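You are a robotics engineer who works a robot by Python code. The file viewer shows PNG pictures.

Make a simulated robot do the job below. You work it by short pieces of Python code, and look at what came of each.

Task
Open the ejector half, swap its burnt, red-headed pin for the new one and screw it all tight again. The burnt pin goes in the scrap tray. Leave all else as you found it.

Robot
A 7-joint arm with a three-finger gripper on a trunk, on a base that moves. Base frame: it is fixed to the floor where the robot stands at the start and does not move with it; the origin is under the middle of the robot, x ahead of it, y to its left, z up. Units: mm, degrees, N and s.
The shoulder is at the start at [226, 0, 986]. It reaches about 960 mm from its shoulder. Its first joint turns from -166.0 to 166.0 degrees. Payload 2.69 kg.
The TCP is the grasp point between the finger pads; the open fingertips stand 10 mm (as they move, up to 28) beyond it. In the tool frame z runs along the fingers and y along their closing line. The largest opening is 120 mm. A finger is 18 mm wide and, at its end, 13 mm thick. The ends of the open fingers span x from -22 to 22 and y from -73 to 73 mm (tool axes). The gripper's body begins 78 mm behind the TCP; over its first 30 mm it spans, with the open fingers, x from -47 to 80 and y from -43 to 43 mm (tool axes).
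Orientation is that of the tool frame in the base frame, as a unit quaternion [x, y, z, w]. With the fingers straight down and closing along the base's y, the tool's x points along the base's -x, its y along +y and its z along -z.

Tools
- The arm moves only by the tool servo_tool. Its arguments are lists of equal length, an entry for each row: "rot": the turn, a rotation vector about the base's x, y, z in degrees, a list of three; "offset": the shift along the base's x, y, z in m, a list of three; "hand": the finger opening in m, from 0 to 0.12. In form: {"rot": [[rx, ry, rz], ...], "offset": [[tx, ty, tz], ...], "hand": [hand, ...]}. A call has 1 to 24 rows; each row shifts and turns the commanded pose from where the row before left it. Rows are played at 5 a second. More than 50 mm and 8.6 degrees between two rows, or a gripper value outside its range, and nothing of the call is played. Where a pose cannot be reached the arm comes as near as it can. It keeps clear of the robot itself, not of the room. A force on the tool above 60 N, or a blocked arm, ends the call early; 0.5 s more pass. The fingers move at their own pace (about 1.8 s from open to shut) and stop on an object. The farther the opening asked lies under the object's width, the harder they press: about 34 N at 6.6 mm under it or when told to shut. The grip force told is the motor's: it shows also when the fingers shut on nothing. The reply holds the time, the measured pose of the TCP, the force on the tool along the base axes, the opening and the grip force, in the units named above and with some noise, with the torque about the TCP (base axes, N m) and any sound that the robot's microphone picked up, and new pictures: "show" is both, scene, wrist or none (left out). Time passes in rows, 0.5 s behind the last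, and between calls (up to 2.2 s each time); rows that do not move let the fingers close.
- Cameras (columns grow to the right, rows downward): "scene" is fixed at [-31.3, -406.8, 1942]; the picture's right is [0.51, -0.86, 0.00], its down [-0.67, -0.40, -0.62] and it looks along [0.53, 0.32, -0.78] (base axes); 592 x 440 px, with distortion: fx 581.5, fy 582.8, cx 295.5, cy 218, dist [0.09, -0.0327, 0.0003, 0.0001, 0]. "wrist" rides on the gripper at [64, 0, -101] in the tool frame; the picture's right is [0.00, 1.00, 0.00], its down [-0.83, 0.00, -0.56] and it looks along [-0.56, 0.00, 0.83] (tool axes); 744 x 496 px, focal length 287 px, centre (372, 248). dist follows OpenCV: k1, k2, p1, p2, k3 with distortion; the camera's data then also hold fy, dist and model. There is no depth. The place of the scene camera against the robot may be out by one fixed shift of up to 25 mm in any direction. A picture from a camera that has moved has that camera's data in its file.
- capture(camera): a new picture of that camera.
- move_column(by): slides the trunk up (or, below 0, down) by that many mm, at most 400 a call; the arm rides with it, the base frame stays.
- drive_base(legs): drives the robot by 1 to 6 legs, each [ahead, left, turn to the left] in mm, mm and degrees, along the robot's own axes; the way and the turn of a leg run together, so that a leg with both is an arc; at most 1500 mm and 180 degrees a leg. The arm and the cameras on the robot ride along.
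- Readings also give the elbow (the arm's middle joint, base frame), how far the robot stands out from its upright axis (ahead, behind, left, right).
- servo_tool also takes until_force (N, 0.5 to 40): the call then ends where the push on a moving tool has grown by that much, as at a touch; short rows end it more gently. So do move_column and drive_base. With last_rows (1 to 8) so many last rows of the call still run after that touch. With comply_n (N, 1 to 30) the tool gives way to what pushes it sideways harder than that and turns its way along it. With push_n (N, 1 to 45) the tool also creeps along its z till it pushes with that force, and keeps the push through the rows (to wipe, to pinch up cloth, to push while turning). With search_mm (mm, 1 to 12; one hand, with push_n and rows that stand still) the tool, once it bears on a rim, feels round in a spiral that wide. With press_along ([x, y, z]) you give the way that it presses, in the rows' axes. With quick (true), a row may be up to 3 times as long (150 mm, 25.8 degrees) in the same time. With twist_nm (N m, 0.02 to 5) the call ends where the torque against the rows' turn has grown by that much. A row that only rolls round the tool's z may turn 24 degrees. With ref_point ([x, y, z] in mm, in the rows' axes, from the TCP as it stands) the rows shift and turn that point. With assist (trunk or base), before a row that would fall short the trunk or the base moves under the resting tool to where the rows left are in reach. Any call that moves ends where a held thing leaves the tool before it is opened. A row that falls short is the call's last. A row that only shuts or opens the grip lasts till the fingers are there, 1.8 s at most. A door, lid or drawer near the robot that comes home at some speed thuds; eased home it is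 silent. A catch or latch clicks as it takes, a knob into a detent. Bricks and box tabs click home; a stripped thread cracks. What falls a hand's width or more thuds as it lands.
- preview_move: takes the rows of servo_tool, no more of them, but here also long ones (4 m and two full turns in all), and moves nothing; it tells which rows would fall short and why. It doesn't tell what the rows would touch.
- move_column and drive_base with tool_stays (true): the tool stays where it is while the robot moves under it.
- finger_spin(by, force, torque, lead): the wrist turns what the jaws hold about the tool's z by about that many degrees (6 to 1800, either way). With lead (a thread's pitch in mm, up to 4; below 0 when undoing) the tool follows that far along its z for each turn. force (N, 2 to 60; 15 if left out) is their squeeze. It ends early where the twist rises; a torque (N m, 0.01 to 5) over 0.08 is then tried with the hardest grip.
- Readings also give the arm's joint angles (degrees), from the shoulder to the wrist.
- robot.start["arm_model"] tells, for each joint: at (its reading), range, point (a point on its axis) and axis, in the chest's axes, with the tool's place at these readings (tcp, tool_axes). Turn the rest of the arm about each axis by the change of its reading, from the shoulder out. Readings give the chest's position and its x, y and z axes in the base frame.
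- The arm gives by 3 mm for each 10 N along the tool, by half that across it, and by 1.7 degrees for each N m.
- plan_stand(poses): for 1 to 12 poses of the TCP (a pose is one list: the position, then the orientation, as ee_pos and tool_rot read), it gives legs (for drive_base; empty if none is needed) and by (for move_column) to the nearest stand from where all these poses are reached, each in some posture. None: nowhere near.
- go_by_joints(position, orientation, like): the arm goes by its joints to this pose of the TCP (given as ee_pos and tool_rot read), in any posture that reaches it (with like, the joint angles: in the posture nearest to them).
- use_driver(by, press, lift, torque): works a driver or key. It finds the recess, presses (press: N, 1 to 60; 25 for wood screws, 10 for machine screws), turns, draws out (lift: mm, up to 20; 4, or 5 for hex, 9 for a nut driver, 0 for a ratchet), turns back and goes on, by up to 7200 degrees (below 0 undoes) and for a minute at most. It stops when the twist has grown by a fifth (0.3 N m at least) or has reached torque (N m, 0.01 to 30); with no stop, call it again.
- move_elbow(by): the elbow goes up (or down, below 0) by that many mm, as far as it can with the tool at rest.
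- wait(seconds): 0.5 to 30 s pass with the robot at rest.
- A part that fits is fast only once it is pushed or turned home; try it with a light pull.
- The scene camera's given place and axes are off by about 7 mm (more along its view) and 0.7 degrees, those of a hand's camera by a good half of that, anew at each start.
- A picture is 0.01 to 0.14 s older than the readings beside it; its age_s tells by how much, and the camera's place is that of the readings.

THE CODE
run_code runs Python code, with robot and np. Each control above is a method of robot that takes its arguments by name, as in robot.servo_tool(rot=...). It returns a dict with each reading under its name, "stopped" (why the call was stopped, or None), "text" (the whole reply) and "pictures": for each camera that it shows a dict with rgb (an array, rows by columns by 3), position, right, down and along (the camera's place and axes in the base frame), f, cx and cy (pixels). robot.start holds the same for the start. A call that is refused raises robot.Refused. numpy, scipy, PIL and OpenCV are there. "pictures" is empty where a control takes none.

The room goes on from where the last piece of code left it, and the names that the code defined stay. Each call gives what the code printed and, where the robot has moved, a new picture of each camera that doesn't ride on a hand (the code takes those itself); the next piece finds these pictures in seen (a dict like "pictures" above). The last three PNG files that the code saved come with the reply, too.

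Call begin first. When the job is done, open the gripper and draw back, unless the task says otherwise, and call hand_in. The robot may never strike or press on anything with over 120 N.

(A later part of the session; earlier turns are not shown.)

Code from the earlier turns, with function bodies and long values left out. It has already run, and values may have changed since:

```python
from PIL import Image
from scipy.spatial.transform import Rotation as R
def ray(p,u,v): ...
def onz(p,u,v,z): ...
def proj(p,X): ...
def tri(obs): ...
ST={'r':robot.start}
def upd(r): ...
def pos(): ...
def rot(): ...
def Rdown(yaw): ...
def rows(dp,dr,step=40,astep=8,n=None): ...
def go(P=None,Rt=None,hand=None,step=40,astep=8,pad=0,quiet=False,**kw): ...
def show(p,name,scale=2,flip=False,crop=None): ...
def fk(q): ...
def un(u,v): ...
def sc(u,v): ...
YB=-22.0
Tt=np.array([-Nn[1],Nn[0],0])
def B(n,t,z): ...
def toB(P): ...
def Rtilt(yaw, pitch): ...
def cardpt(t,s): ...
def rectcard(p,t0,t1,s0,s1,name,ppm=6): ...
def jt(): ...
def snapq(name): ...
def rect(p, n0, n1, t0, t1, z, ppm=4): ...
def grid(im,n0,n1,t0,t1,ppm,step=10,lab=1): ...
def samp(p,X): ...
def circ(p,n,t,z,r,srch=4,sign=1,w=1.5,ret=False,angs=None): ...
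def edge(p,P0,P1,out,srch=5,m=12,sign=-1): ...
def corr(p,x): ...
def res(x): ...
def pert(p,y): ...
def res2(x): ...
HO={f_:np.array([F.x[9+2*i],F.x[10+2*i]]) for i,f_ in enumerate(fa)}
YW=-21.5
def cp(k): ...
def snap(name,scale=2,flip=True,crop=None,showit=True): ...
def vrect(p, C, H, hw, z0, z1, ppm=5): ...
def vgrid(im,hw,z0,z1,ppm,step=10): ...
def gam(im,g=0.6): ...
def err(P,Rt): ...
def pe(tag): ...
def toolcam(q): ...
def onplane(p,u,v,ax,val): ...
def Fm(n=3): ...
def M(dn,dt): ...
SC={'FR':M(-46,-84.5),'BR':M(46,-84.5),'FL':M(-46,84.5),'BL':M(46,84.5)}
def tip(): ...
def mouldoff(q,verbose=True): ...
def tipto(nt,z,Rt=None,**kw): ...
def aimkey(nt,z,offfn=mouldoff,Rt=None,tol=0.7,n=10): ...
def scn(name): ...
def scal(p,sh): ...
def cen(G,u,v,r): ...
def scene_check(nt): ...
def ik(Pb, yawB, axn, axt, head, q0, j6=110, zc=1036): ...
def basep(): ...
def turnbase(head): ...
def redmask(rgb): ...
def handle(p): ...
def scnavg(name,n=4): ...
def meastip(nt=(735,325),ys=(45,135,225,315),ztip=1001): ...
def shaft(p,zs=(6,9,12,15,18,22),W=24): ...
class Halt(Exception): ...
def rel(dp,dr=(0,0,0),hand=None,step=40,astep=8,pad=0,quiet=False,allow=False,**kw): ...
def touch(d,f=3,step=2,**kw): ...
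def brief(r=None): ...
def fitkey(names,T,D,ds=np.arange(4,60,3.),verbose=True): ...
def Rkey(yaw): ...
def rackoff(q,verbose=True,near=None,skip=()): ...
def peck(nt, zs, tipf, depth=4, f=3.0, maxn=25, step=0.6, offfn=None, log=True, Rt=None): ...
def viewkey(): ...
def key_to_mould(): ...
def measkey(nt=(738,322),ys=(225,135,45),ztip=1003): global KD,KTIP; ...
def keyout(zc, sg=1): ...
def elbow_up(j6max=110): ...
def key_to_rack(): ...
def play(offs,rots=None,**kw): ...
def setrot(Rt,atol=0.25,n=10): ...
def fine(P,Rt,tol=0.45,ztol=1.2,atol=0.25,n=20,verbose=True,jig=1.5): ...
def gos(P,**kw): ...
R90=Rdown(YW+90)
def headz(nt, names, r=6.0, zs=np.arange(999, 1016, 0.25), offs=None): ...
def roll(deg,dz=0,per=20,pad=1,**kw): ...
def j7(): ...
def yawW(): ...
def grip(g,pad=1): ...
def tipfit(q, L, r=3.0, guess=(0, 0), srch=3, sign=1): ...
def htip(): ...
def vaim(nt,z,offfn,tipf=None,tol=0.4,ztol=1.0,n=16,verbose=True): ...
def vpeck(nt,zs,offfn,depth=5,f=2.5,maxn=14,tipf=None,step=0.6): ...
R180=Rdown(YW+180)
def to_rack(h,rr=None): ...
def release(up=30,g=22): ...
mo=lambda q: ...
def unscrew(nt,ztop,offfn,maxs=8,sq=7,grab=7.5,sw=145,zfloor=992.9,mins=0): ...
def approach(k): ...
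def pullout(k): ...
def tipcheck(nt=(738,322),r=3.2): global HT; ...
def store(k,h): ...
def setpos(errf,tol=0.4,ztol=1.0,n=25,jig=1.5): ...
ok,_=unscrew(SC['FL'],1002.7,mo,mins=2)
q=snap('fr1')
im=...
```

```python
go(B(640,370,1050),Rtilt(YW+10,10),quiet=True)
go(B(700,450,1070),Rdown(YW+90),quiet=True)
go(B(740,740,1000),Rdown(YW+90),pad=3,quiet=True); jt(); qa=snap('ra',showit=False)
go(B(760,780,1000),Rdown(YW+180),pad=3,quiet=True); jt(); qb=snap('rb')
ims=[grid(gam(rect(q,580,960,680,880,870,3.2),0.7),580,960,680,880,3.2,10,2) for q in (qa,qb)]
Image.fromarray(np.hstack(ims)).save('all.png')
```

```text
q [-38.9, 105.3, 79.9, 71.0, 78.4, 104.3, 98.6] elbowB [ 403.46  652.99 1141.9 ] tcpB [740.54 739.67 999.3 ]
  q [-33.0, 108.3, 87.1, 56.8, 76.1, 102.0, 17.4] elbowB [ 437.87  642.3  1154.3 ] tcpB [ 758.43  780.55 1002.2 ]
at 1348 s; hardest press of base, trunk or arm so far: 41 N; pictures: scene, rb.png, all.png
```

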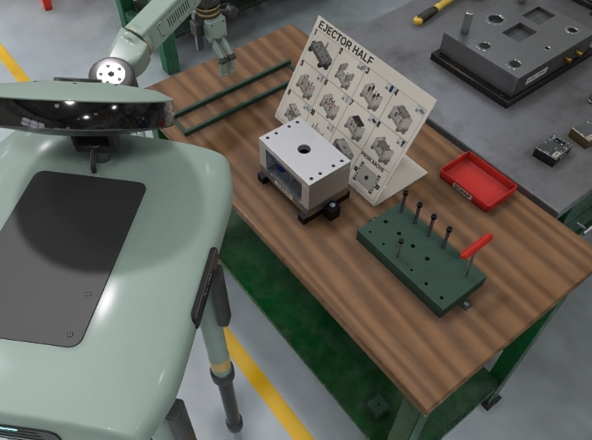

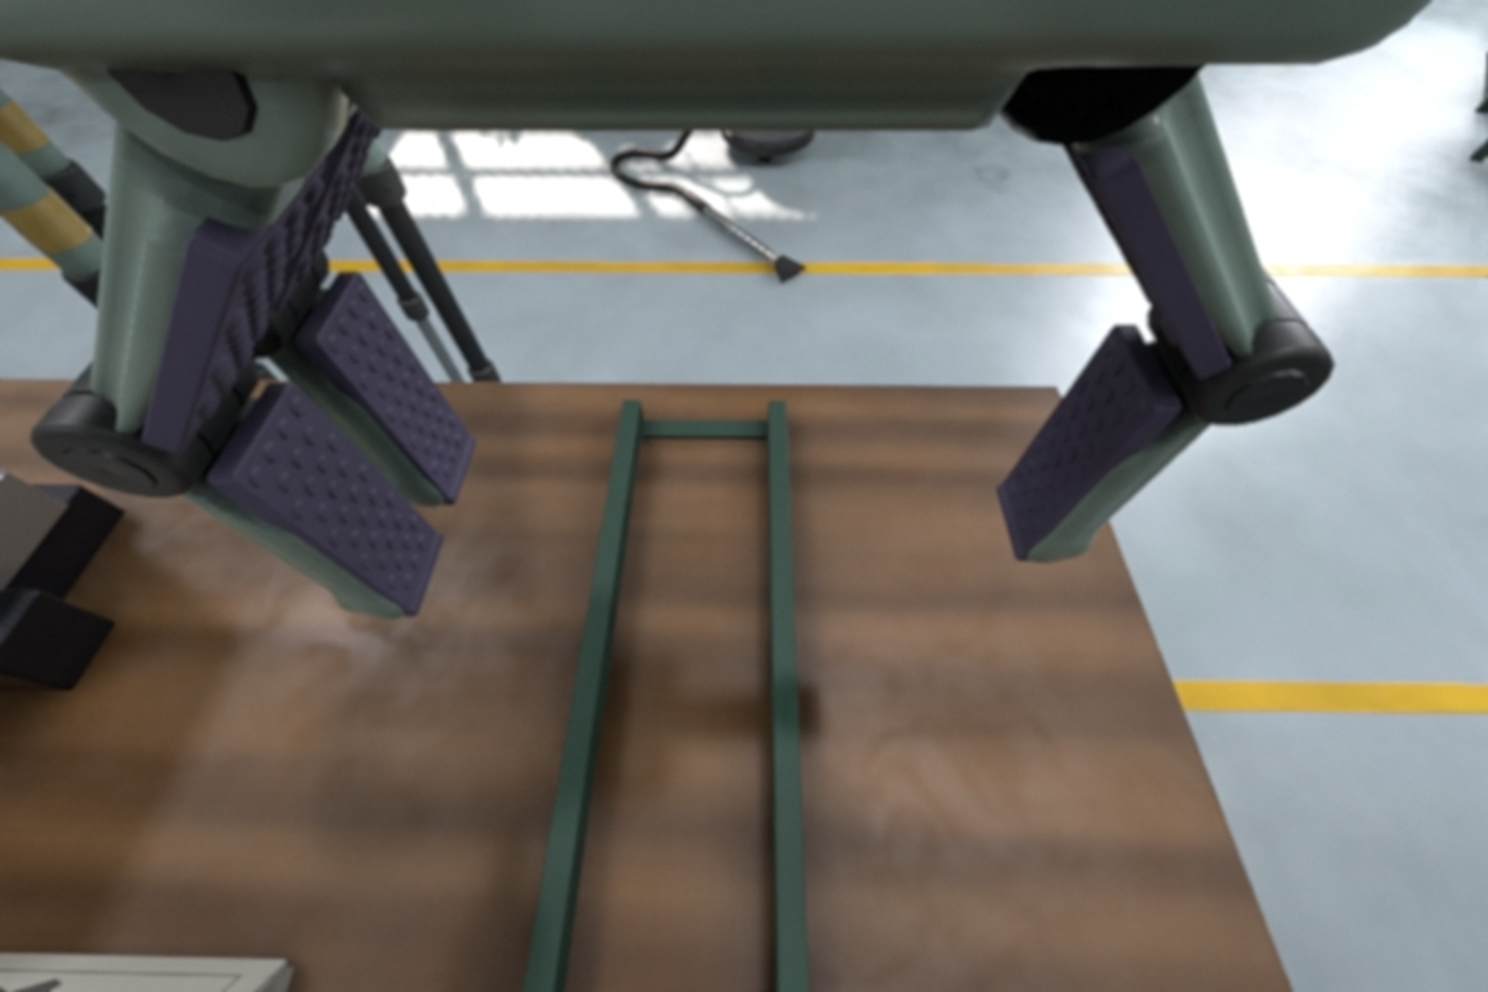

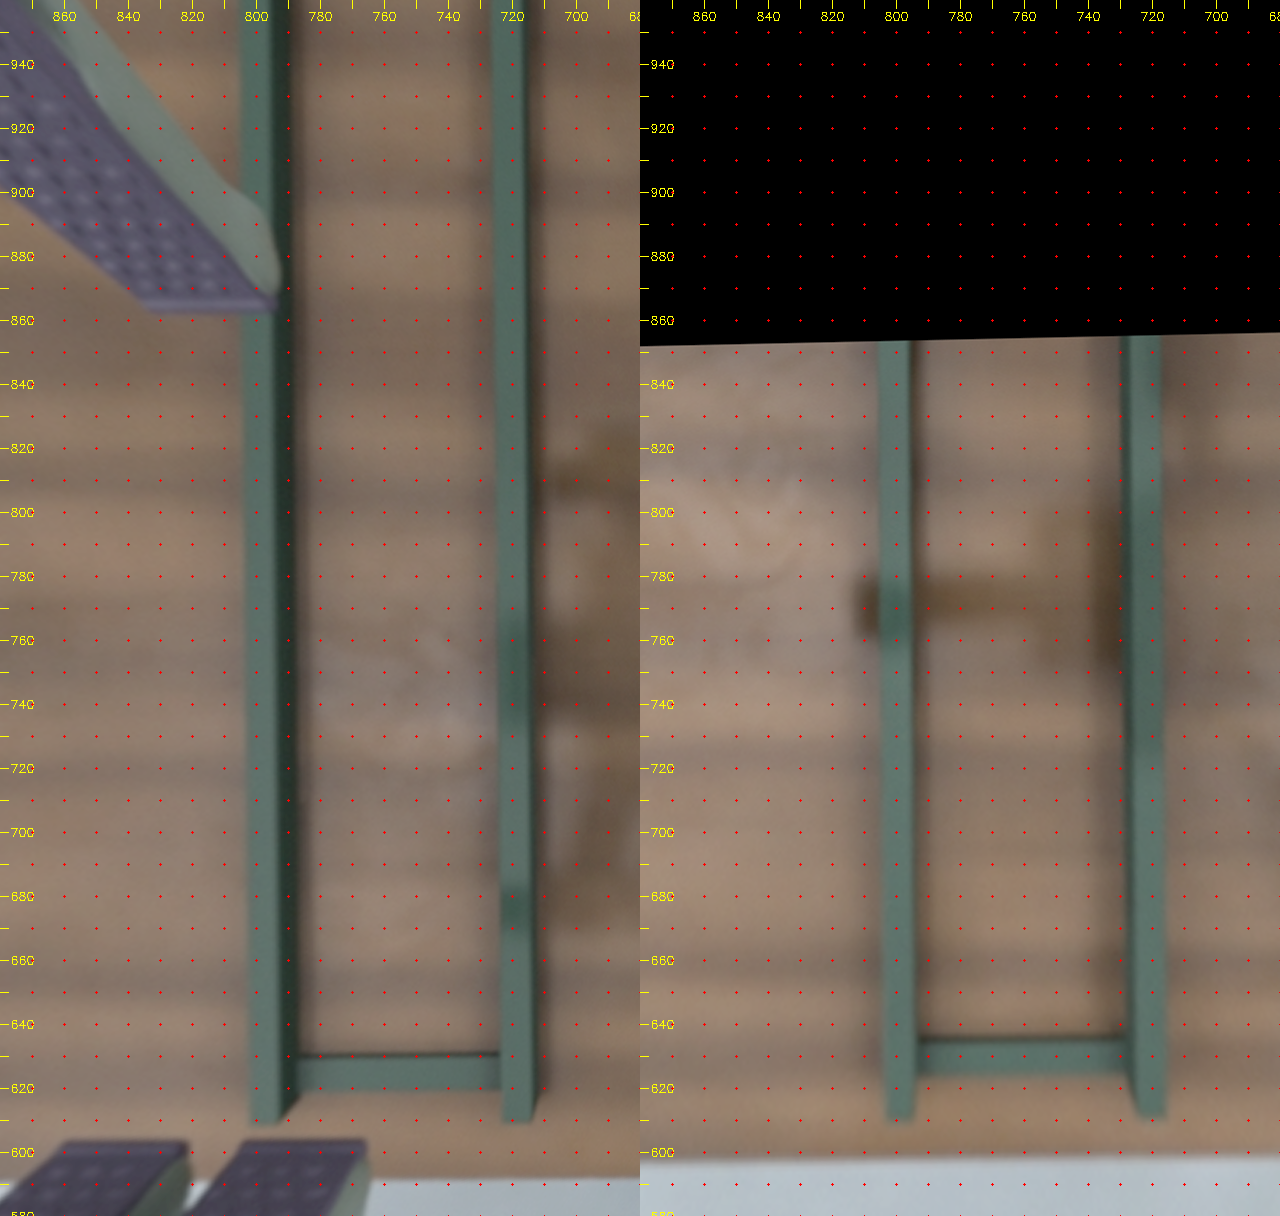

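```python
for k,v in SC.items(): HO['s'+k]=v.copy()
PH=[('c',15.8),('d1',4.2),('d2',4.2),('d3',4.2),('d4',4.2),('sFR',4.4),('sBR',4.4),('sFL',4.4),('sBL',4.4)]
def mouldoff(q,verbose=True,z=992.9,hs=None):
    L=[]
    for h,r_ in (hs or PH):
        uv=proj(q,B(*HO[h],z))
        if not(15<uv[0]<729 and 15<uv[1]<400): continue
        c=circ(q,*HO[h],z,r_,srch=2.5)
        if c is not None and c[3]>0.75 and abs(c[2]-r_)<0.5: L.append(c[:2]-HO[h])
    if verbose: print('mould offsets',np.round(L,2).tolist())
    return np.median(L,0) if L else np.zeros(2)
go(B(730,600,1070),R90,quiet=True)
GP=M(-38.1,0)
go(B(*GP,1060),R90,hand=62,quiet=True); gos(B(*GP,1028),pad=1); setrot(R90,0.2)
vaim(GP,1026,mo,pos,tol=0.6)
q=snap('g1')
r=touch([0,0,-36],2.5,step=3); print(toB(pos()),toB(Fm())); jt()
q=snap('g2')
```

```text
vaim True 5 err [-0.14 -0.31  0.4 ] off [ 0.35 -0.86]
[712.13 369.79 989.8 ] [ 0.14  0.02 -0.06]
  q [-28.8, 111.5, 72.5, 117.4, 62.6, 94.5, 40.1] elbowB [ 455.56  619.89 1181.5 ] tcpB [712.03 369.76 989.9 ]
at 1361 s; hardest press of base, trunk or arm so far: 41 N; pictures: scene, g1.png, g2.png
```

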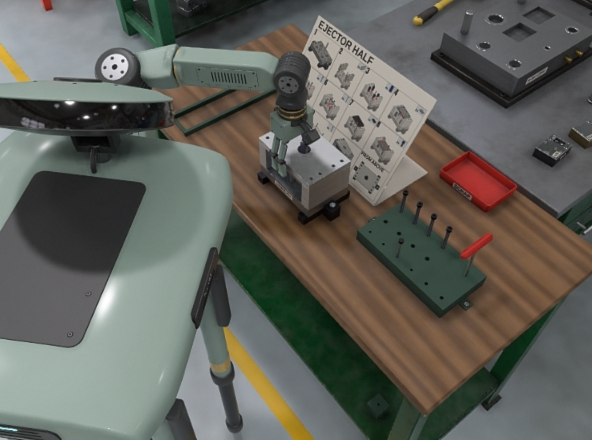

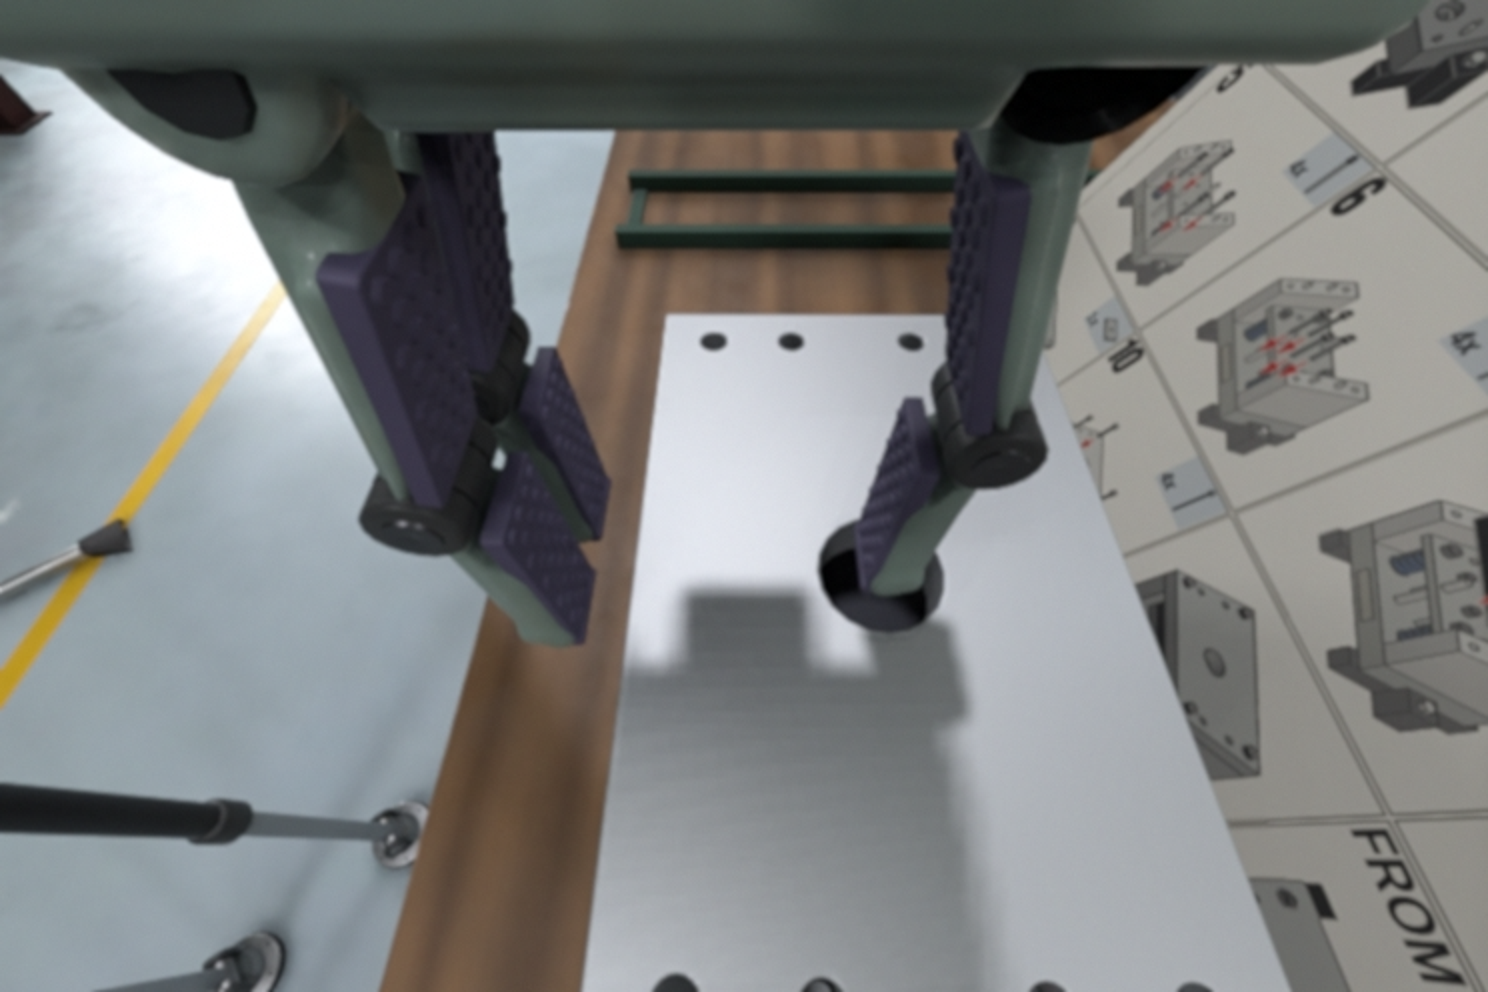

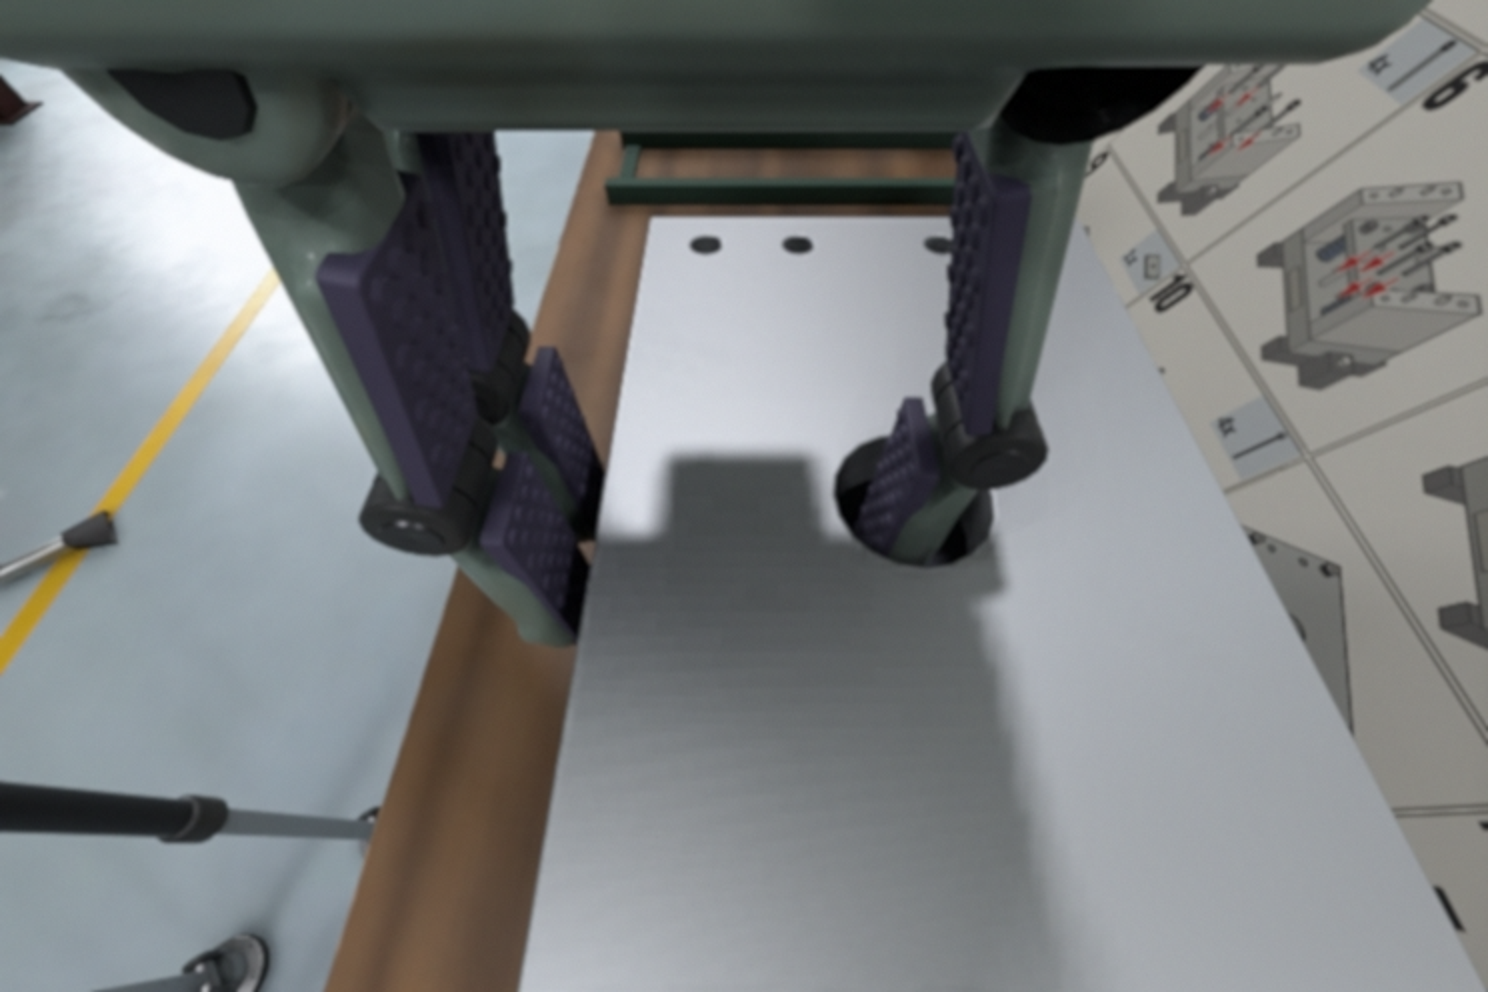

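```python
vaim(GP,993.5,mo,pos,tol=0.45,ztol=0.8)
grip(54); print(toB(Fm())); grip(48,2); print(toB(Fm()),ST['r']['finger_gap'],ST['r']['gripper_force']); grip(0,3); Fm(); brief()
q=snap('g3',showit=False); mouldoff(q); PG0=pos().copy(); RG0=rot()
```

```text
vaim True 17 err [-0.01 -0.29  0.4 ] off [-0.1   0.33]
[ 0.05 -0.01  0.08]
[-1.44 -0.04  0.51] 47.9 0.4
t 1378.6 B [710.25 369.9  994.5 ] yawW 90.3 z [-0.4 -0.2] F [-4.15  1.45 -0.1 ] T [ 0.1  -0.5  -0.08] gap 46.4 gf 33.3 | stop: 
   | mean force: [-2.39, 2.32, 0.26]
mould offsets [[-0.51, 0.51], [-0.51, 0.27]]
at 1379 s; hardest press of base, trunk or arm so far: 41 N; pictures: scene
```

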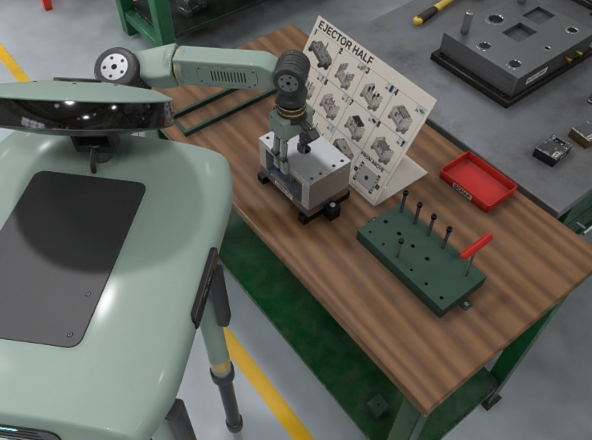

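```python
def FT(n=3):
    Fs=[];Ts=[]
    for i in range(n):
        r=play([[0,0,0]]*2); Fs.append(r.get('mean force',r['force'])); Ts.append(r['ft_torque'])
    return toB(np.mean(Fs,0)),toB(np.mean(Ts,0))
def st(tag=''):
    F_,T_=FT(2); print(tag,'B',toB(pos()),'tilt(z->n,t)',toB(rot().apply([0,0,1]))[:2]*57.3,'yaw %.1f'%(yawW()%360),'F',F_,'T',T_,'gap',ST['r']['finger_gap']); return F_,T_
st()
rel(B(-0.6,0,0),dr=Tt*-0.6,quiet=True); st('rot')
for i in range(3):
    rel([0,0,1.5],quiet=True); st()
```

```text
B [710.44 369.97 994.5 ] tilt(z->n,t) [-0.29 -0.22] yaw 90.2 F [-3.    0.42  0.21] T [ 0.12 -0.25 -0.01] gap 46.4
rot B [710.31 370.03 994.3 ] tilt(z->n,t) [ 0.13 -0.22] yaw 89.9 F [-0.05 -0.32  0.14] T [-0.06  0.57 -0.04] gap 46.4
 B [710.18 370.08 994.4 ] tilt(z->n,t) [ 0.54 -0.22] yaw 90.1 F [-0.77 -0.48 -2.79] T [ 0.01 -0.07 -0.06] gap 46.4
 B [710.31 370.03 994.9 ] tilt(z->n,t) [ 0.19 -0.13] yaw 90.0 F [-0.83 -0.53 -7.4 ] T [-0.04  0.09 -0.03] gap 46.4
 B [711.55 369.35 994.9 ] tilt(z->n,t) [-0.13 -0.19] yaw 90.1 F [-0.85  0.18 -9.5 ] T [-0.01  0.35 -0.03] gap 46.4
at 1385 s; hardest press of base, trunk or arm so far: 41 N; pictures: scene
```

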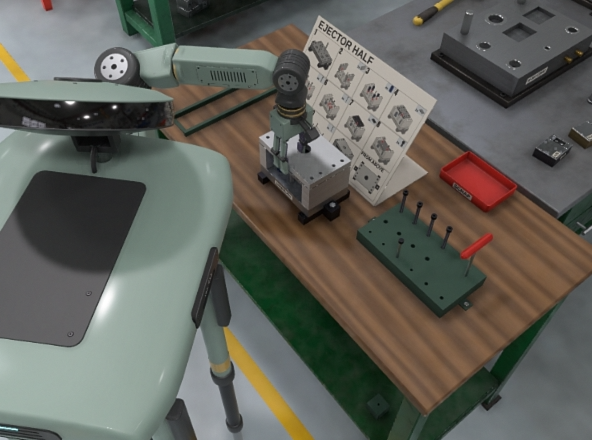

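```python
for i in range(3):
    rel([0,0,2],quiet=True); F_,T_=st()
    if F_[2]<-20: raise Halt('binds')
r=rel([0,0,24],step=2,until_force=8,quiet=True); st()
q=snap('g4')
```

```text
B [709.95 370.64 996.  ] tilt(z->n,t) [-0.45 -0.25] yaw 90.1 F [ -0.73  -0.03 -10.54] T [ 0.03  0.45 -0.04] gap 46.4
 B [710.88 371.02 999.6 ] tilt(z->n,t) [-0.45 -0.25] yaw 90.1 F [ -1.1   -0.29 -10.84] T [ 0.01  0.46 -0.05] gap 46.4
 B [ 710.62  370.59 1000.2 ] tilt(z->n,t) [-0.45 -0.25] yaw 90.1 F [ -0.82  -0.13 -10.44] T [-0.02  0.43 -0.06] gap 46.4
 B [ 709.7   369.14 1029.  ] tilt(z->n,t) [ 0.54 -0.22] yaw 90.1 F [ -0.04   0.08 -10.4 ] T [-0.    0.42 -0.02] gap 46.4
at 1395 s; hardest press of base, trunk or arm so far: 41 N; pictures: scene, g4.png
```

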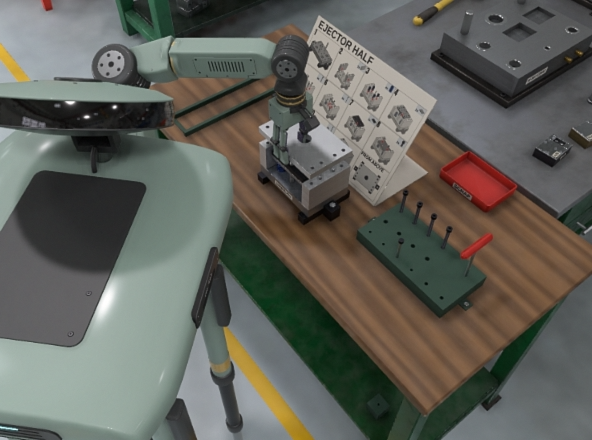

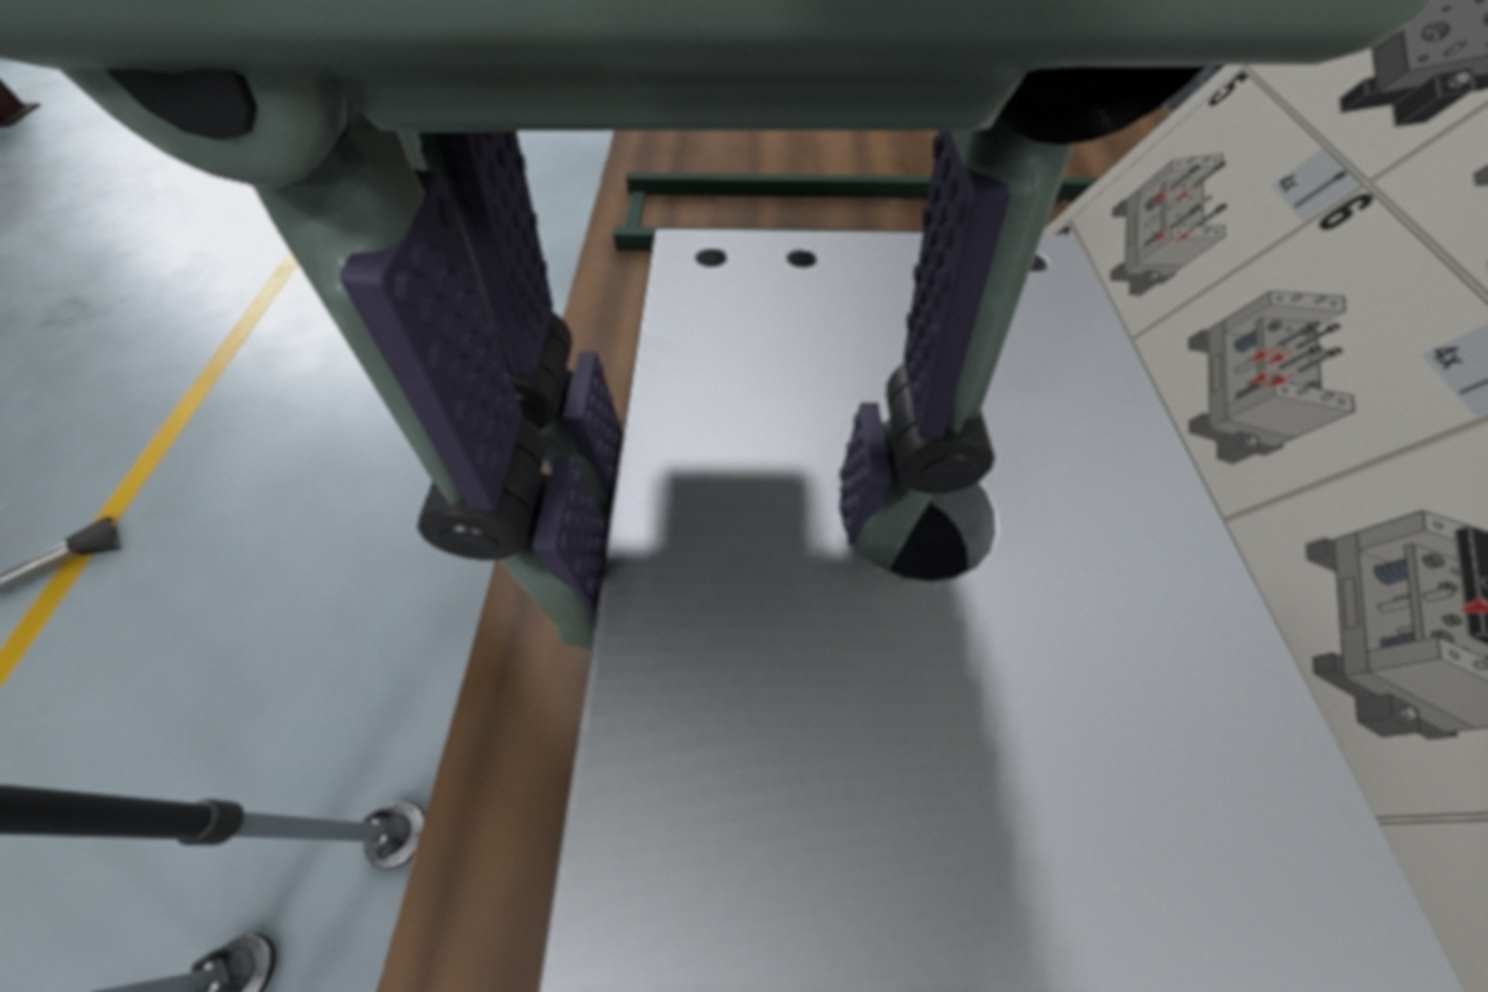

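```python
gos(B(705,370,1048),step=10)
gos(B(700,560,1048),step=18); gos(B(715,760,1040),step=18); jt()
gos(B(797,761,990),step=15); jt()
gos(B(797,761,905),step=12,pad=1); st(); jt()
q=snap('g5')
r=touch([0,0,-25],5,step=2); st()
```

```text
q [-40.9, 107.6, 77.2, 68.1, 77.5, 107.7, 101.8] elbowB [ 390.41  651.92 1155.2 ] tcpB [ 715.23  759.32 1037.5 ]
  q [-26.9, 104.5, 82.9, 53.0, 82.2, 103.9, 105.0] elbowB [ 474.08  633.31 1133.3 ] tcpB [799.28 760.06 989.6 ]
 B [797.74 763.32 904.1 ] tilt(z->n,t) [ 0.19 -0.13] yaw 90.3 F [ -0.2    0.08 -10.46] T [ 0.    0.42 -0.03] gap 46.4
  q [-30.2, 98.0, 85.8, 60.3, 84.8, 97.3, 102.3] elbowB [ 456.53  650.59 1088.2 ] tcpB [797.74 763.32 904.1 ]
t 1409.5 B [795.82 761.68 886.4 ] yawW 90.3 z [ 0.4 -0.3] F [  0.28  -0.43 -10.2 ] T [ 0.05  0.35 -0.03] gap 46.4 gf 32.8 | stop: stopped in row 13: the force on the tool changed by as much as was ask
 B [795.67 762.05 888.3 ] tilt(z->n,t) [ 0.45 -0.16] yaw 90.3 F [ -0.3   -0.11 -10.39] T [-0.01  0.46  0.01] gap 46.4
at 1411 s; hardest press of base, trunk or arm so far: 41 N; pictures: scene, g5.png
```

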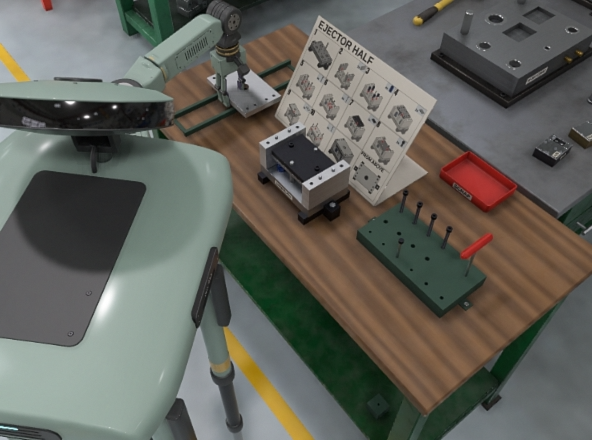

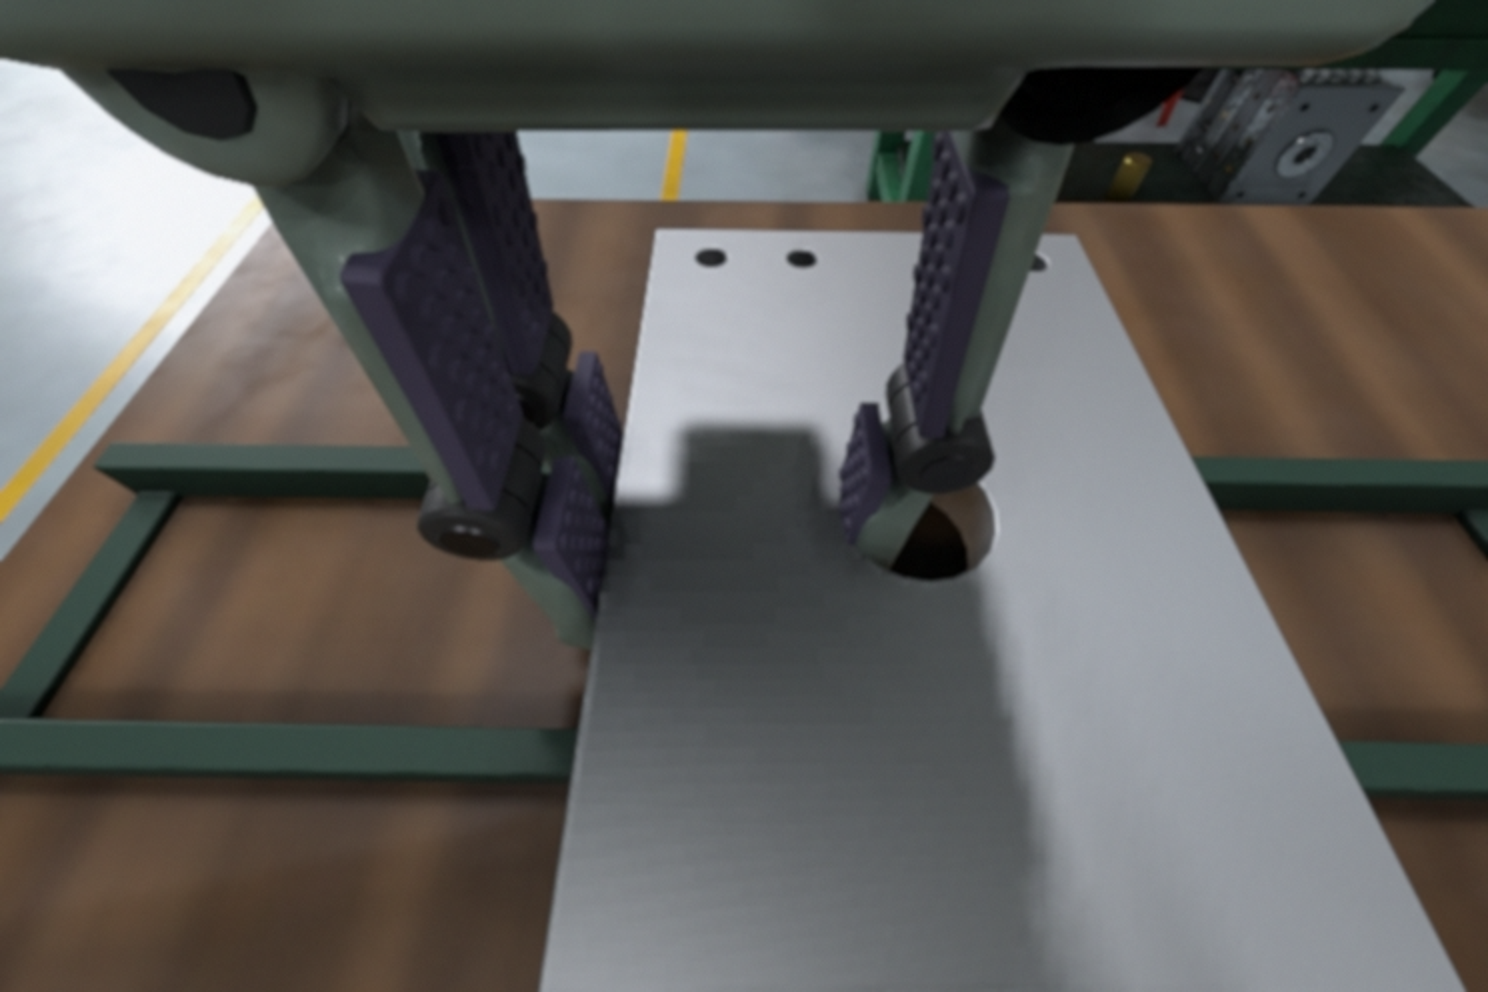

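```python
def setdown(ftol=-1.5,n=10,d=1.3):
    for i in range(n):
        F_,T_=st()
        if F_[2]>ftol: return True
        rel([0,0,-d],quiet=True)
    raise Halt('setdown')
setdown()
PREST=pos().copy()
grip(52); grip(60,2); st()
r=rel([0,0,45],step=4,until_force=4,quiet=True)
gos(B(790,740,990),pad=2); q=snap('g6')
```

```text
B [795.67 762.05 888.2 ] tilt(z->n,t) [ 0.45 -0.16] yaw 90.3 F [ -0.06   0.04 -10.49] T [-0.    0.41 -0.01] gap 46.4
 B [795.34 761.27 885.6 ] tilt(z->n,t) [ 0.38 -0.25] yaw 90.3 F [ 0.14 -0.4  -9.94] T [0.02 0.38 0.01] gap 46.4
 B [795.72 761.64 886.1 ] tilt(z->n,t) [ 0.79 -0.25] yaw 90.4 F [ 0.03  0.23 -7.96] T [0.1  0.11 0.  ] gap 46.4
 B [795.82 761.68 886.1 ] tilt(z->n,t) [ 0.95 -0.22] yaw 90.1 F [-0.11 -0.06 -4.91] T [-0.08  0.2  -0.03] gap 46.4
 B [795.82 761.68 886.1 ] tilt(z->n,t) [ 0.95 -0.22] yaw 90.1 F [-0.42 -0.4  -2.73] T [-0.01  0.12 -0.06] gap 46.4
 B [795.82 761.68 886.1 ] tilt(z->n,t) [ 0.95 -0.22] yaw 90.1 F [ 0.1   0.22 -0.07] T [ 0.03  0.11 -0.03] gap 46.4
 B [794.69 759.93 887.8 ] tilt(z->n,t) [ 0.25 -0.44] yaw 90.2 F [-0.25  0.09 -0.  ] T [ 0.   -0.02  0.01] gap 60.3
at 1428 s; hardest press of base, trunk or arm so far: 41 N; pictures: scene, g6.png
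```

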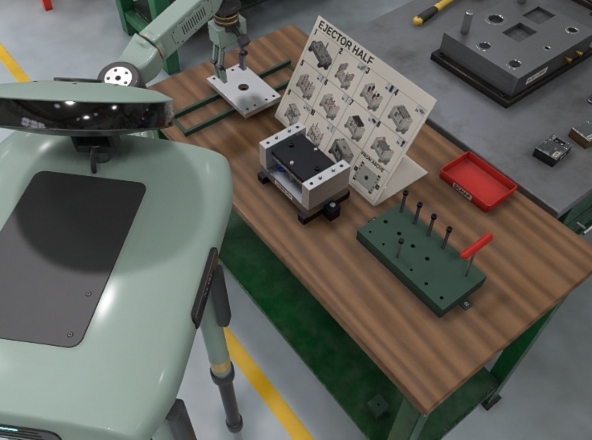

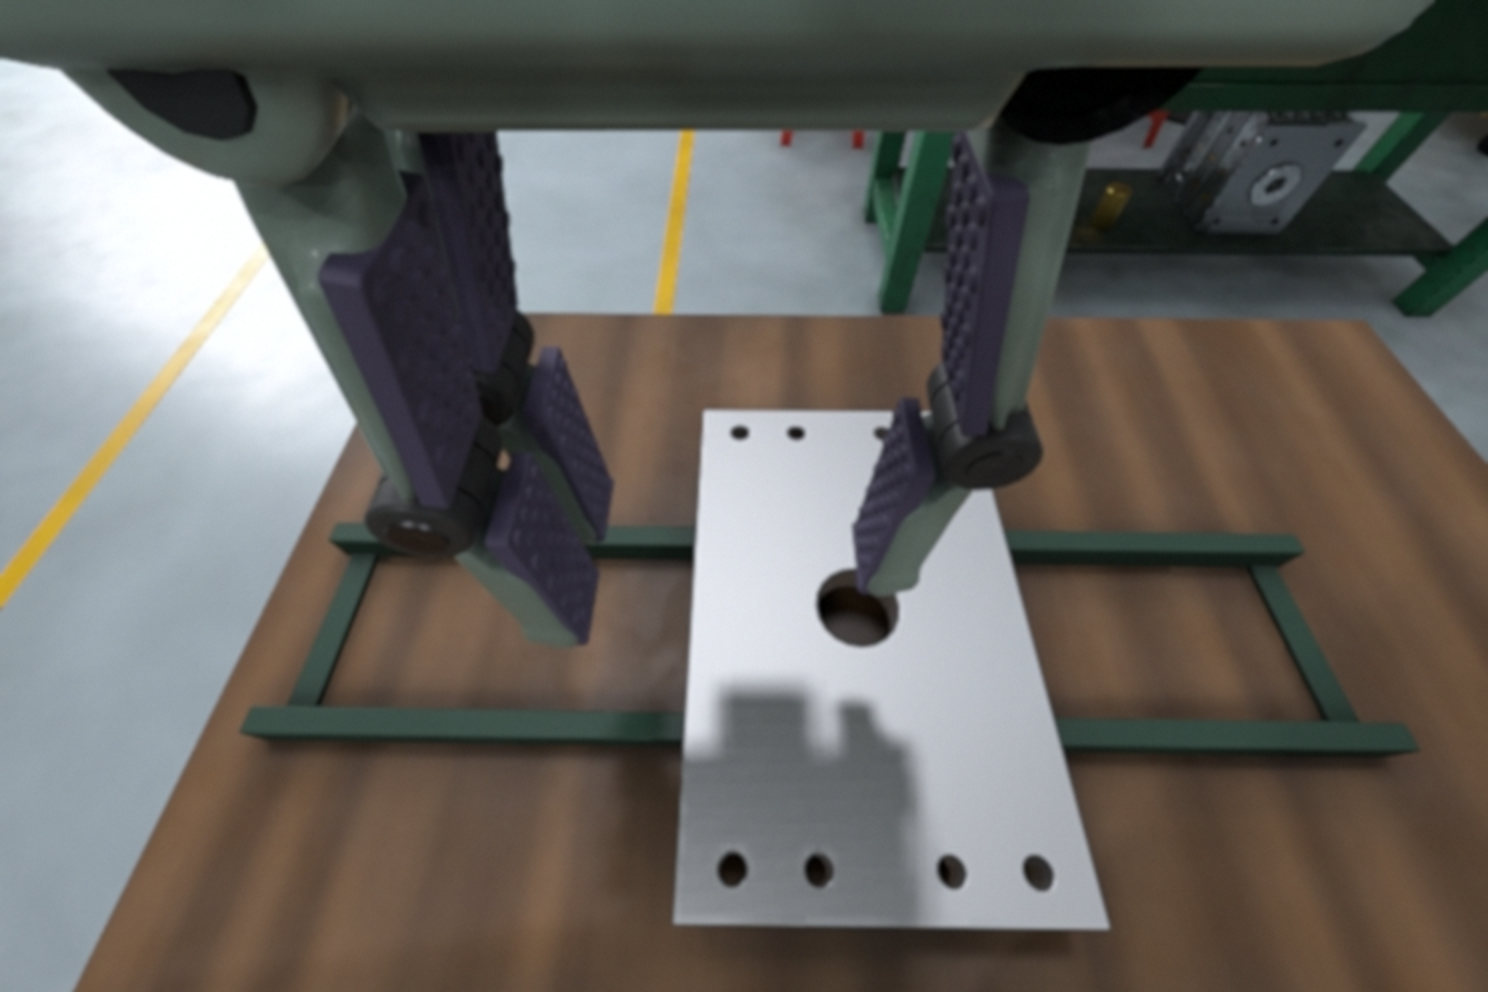

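```python
go(B(730,600,1050),R90,hand=120,quiet=True)
go(B(750,350,1030),R90,pad=3,quiet=True); q1=snap('o1')
go(B(745,370,1030),R180,pad=3,quiet=True); q2=snap('o2')
go(B(750,390,1030),Rdown(YW+270),pad=3,quiet=True); q3=snap('o3',showit=False)
ims=[grid(gam(rect(q,680,820,265,475,z,3.4),0.55),680,820,265,475,3.4,10,2) for q in (q1,q2,q3) for z in (975.7,965)]
Image.fromarray(np.vstack([np.hstack(ims[i*2:i*2+2]) for i in range(3)])).save('all.png')
```

```text
at 1438 s; hardest press of base, trunk or arm so far: 41 N; pictures: scene, o1.png, o2.png, all.png
```

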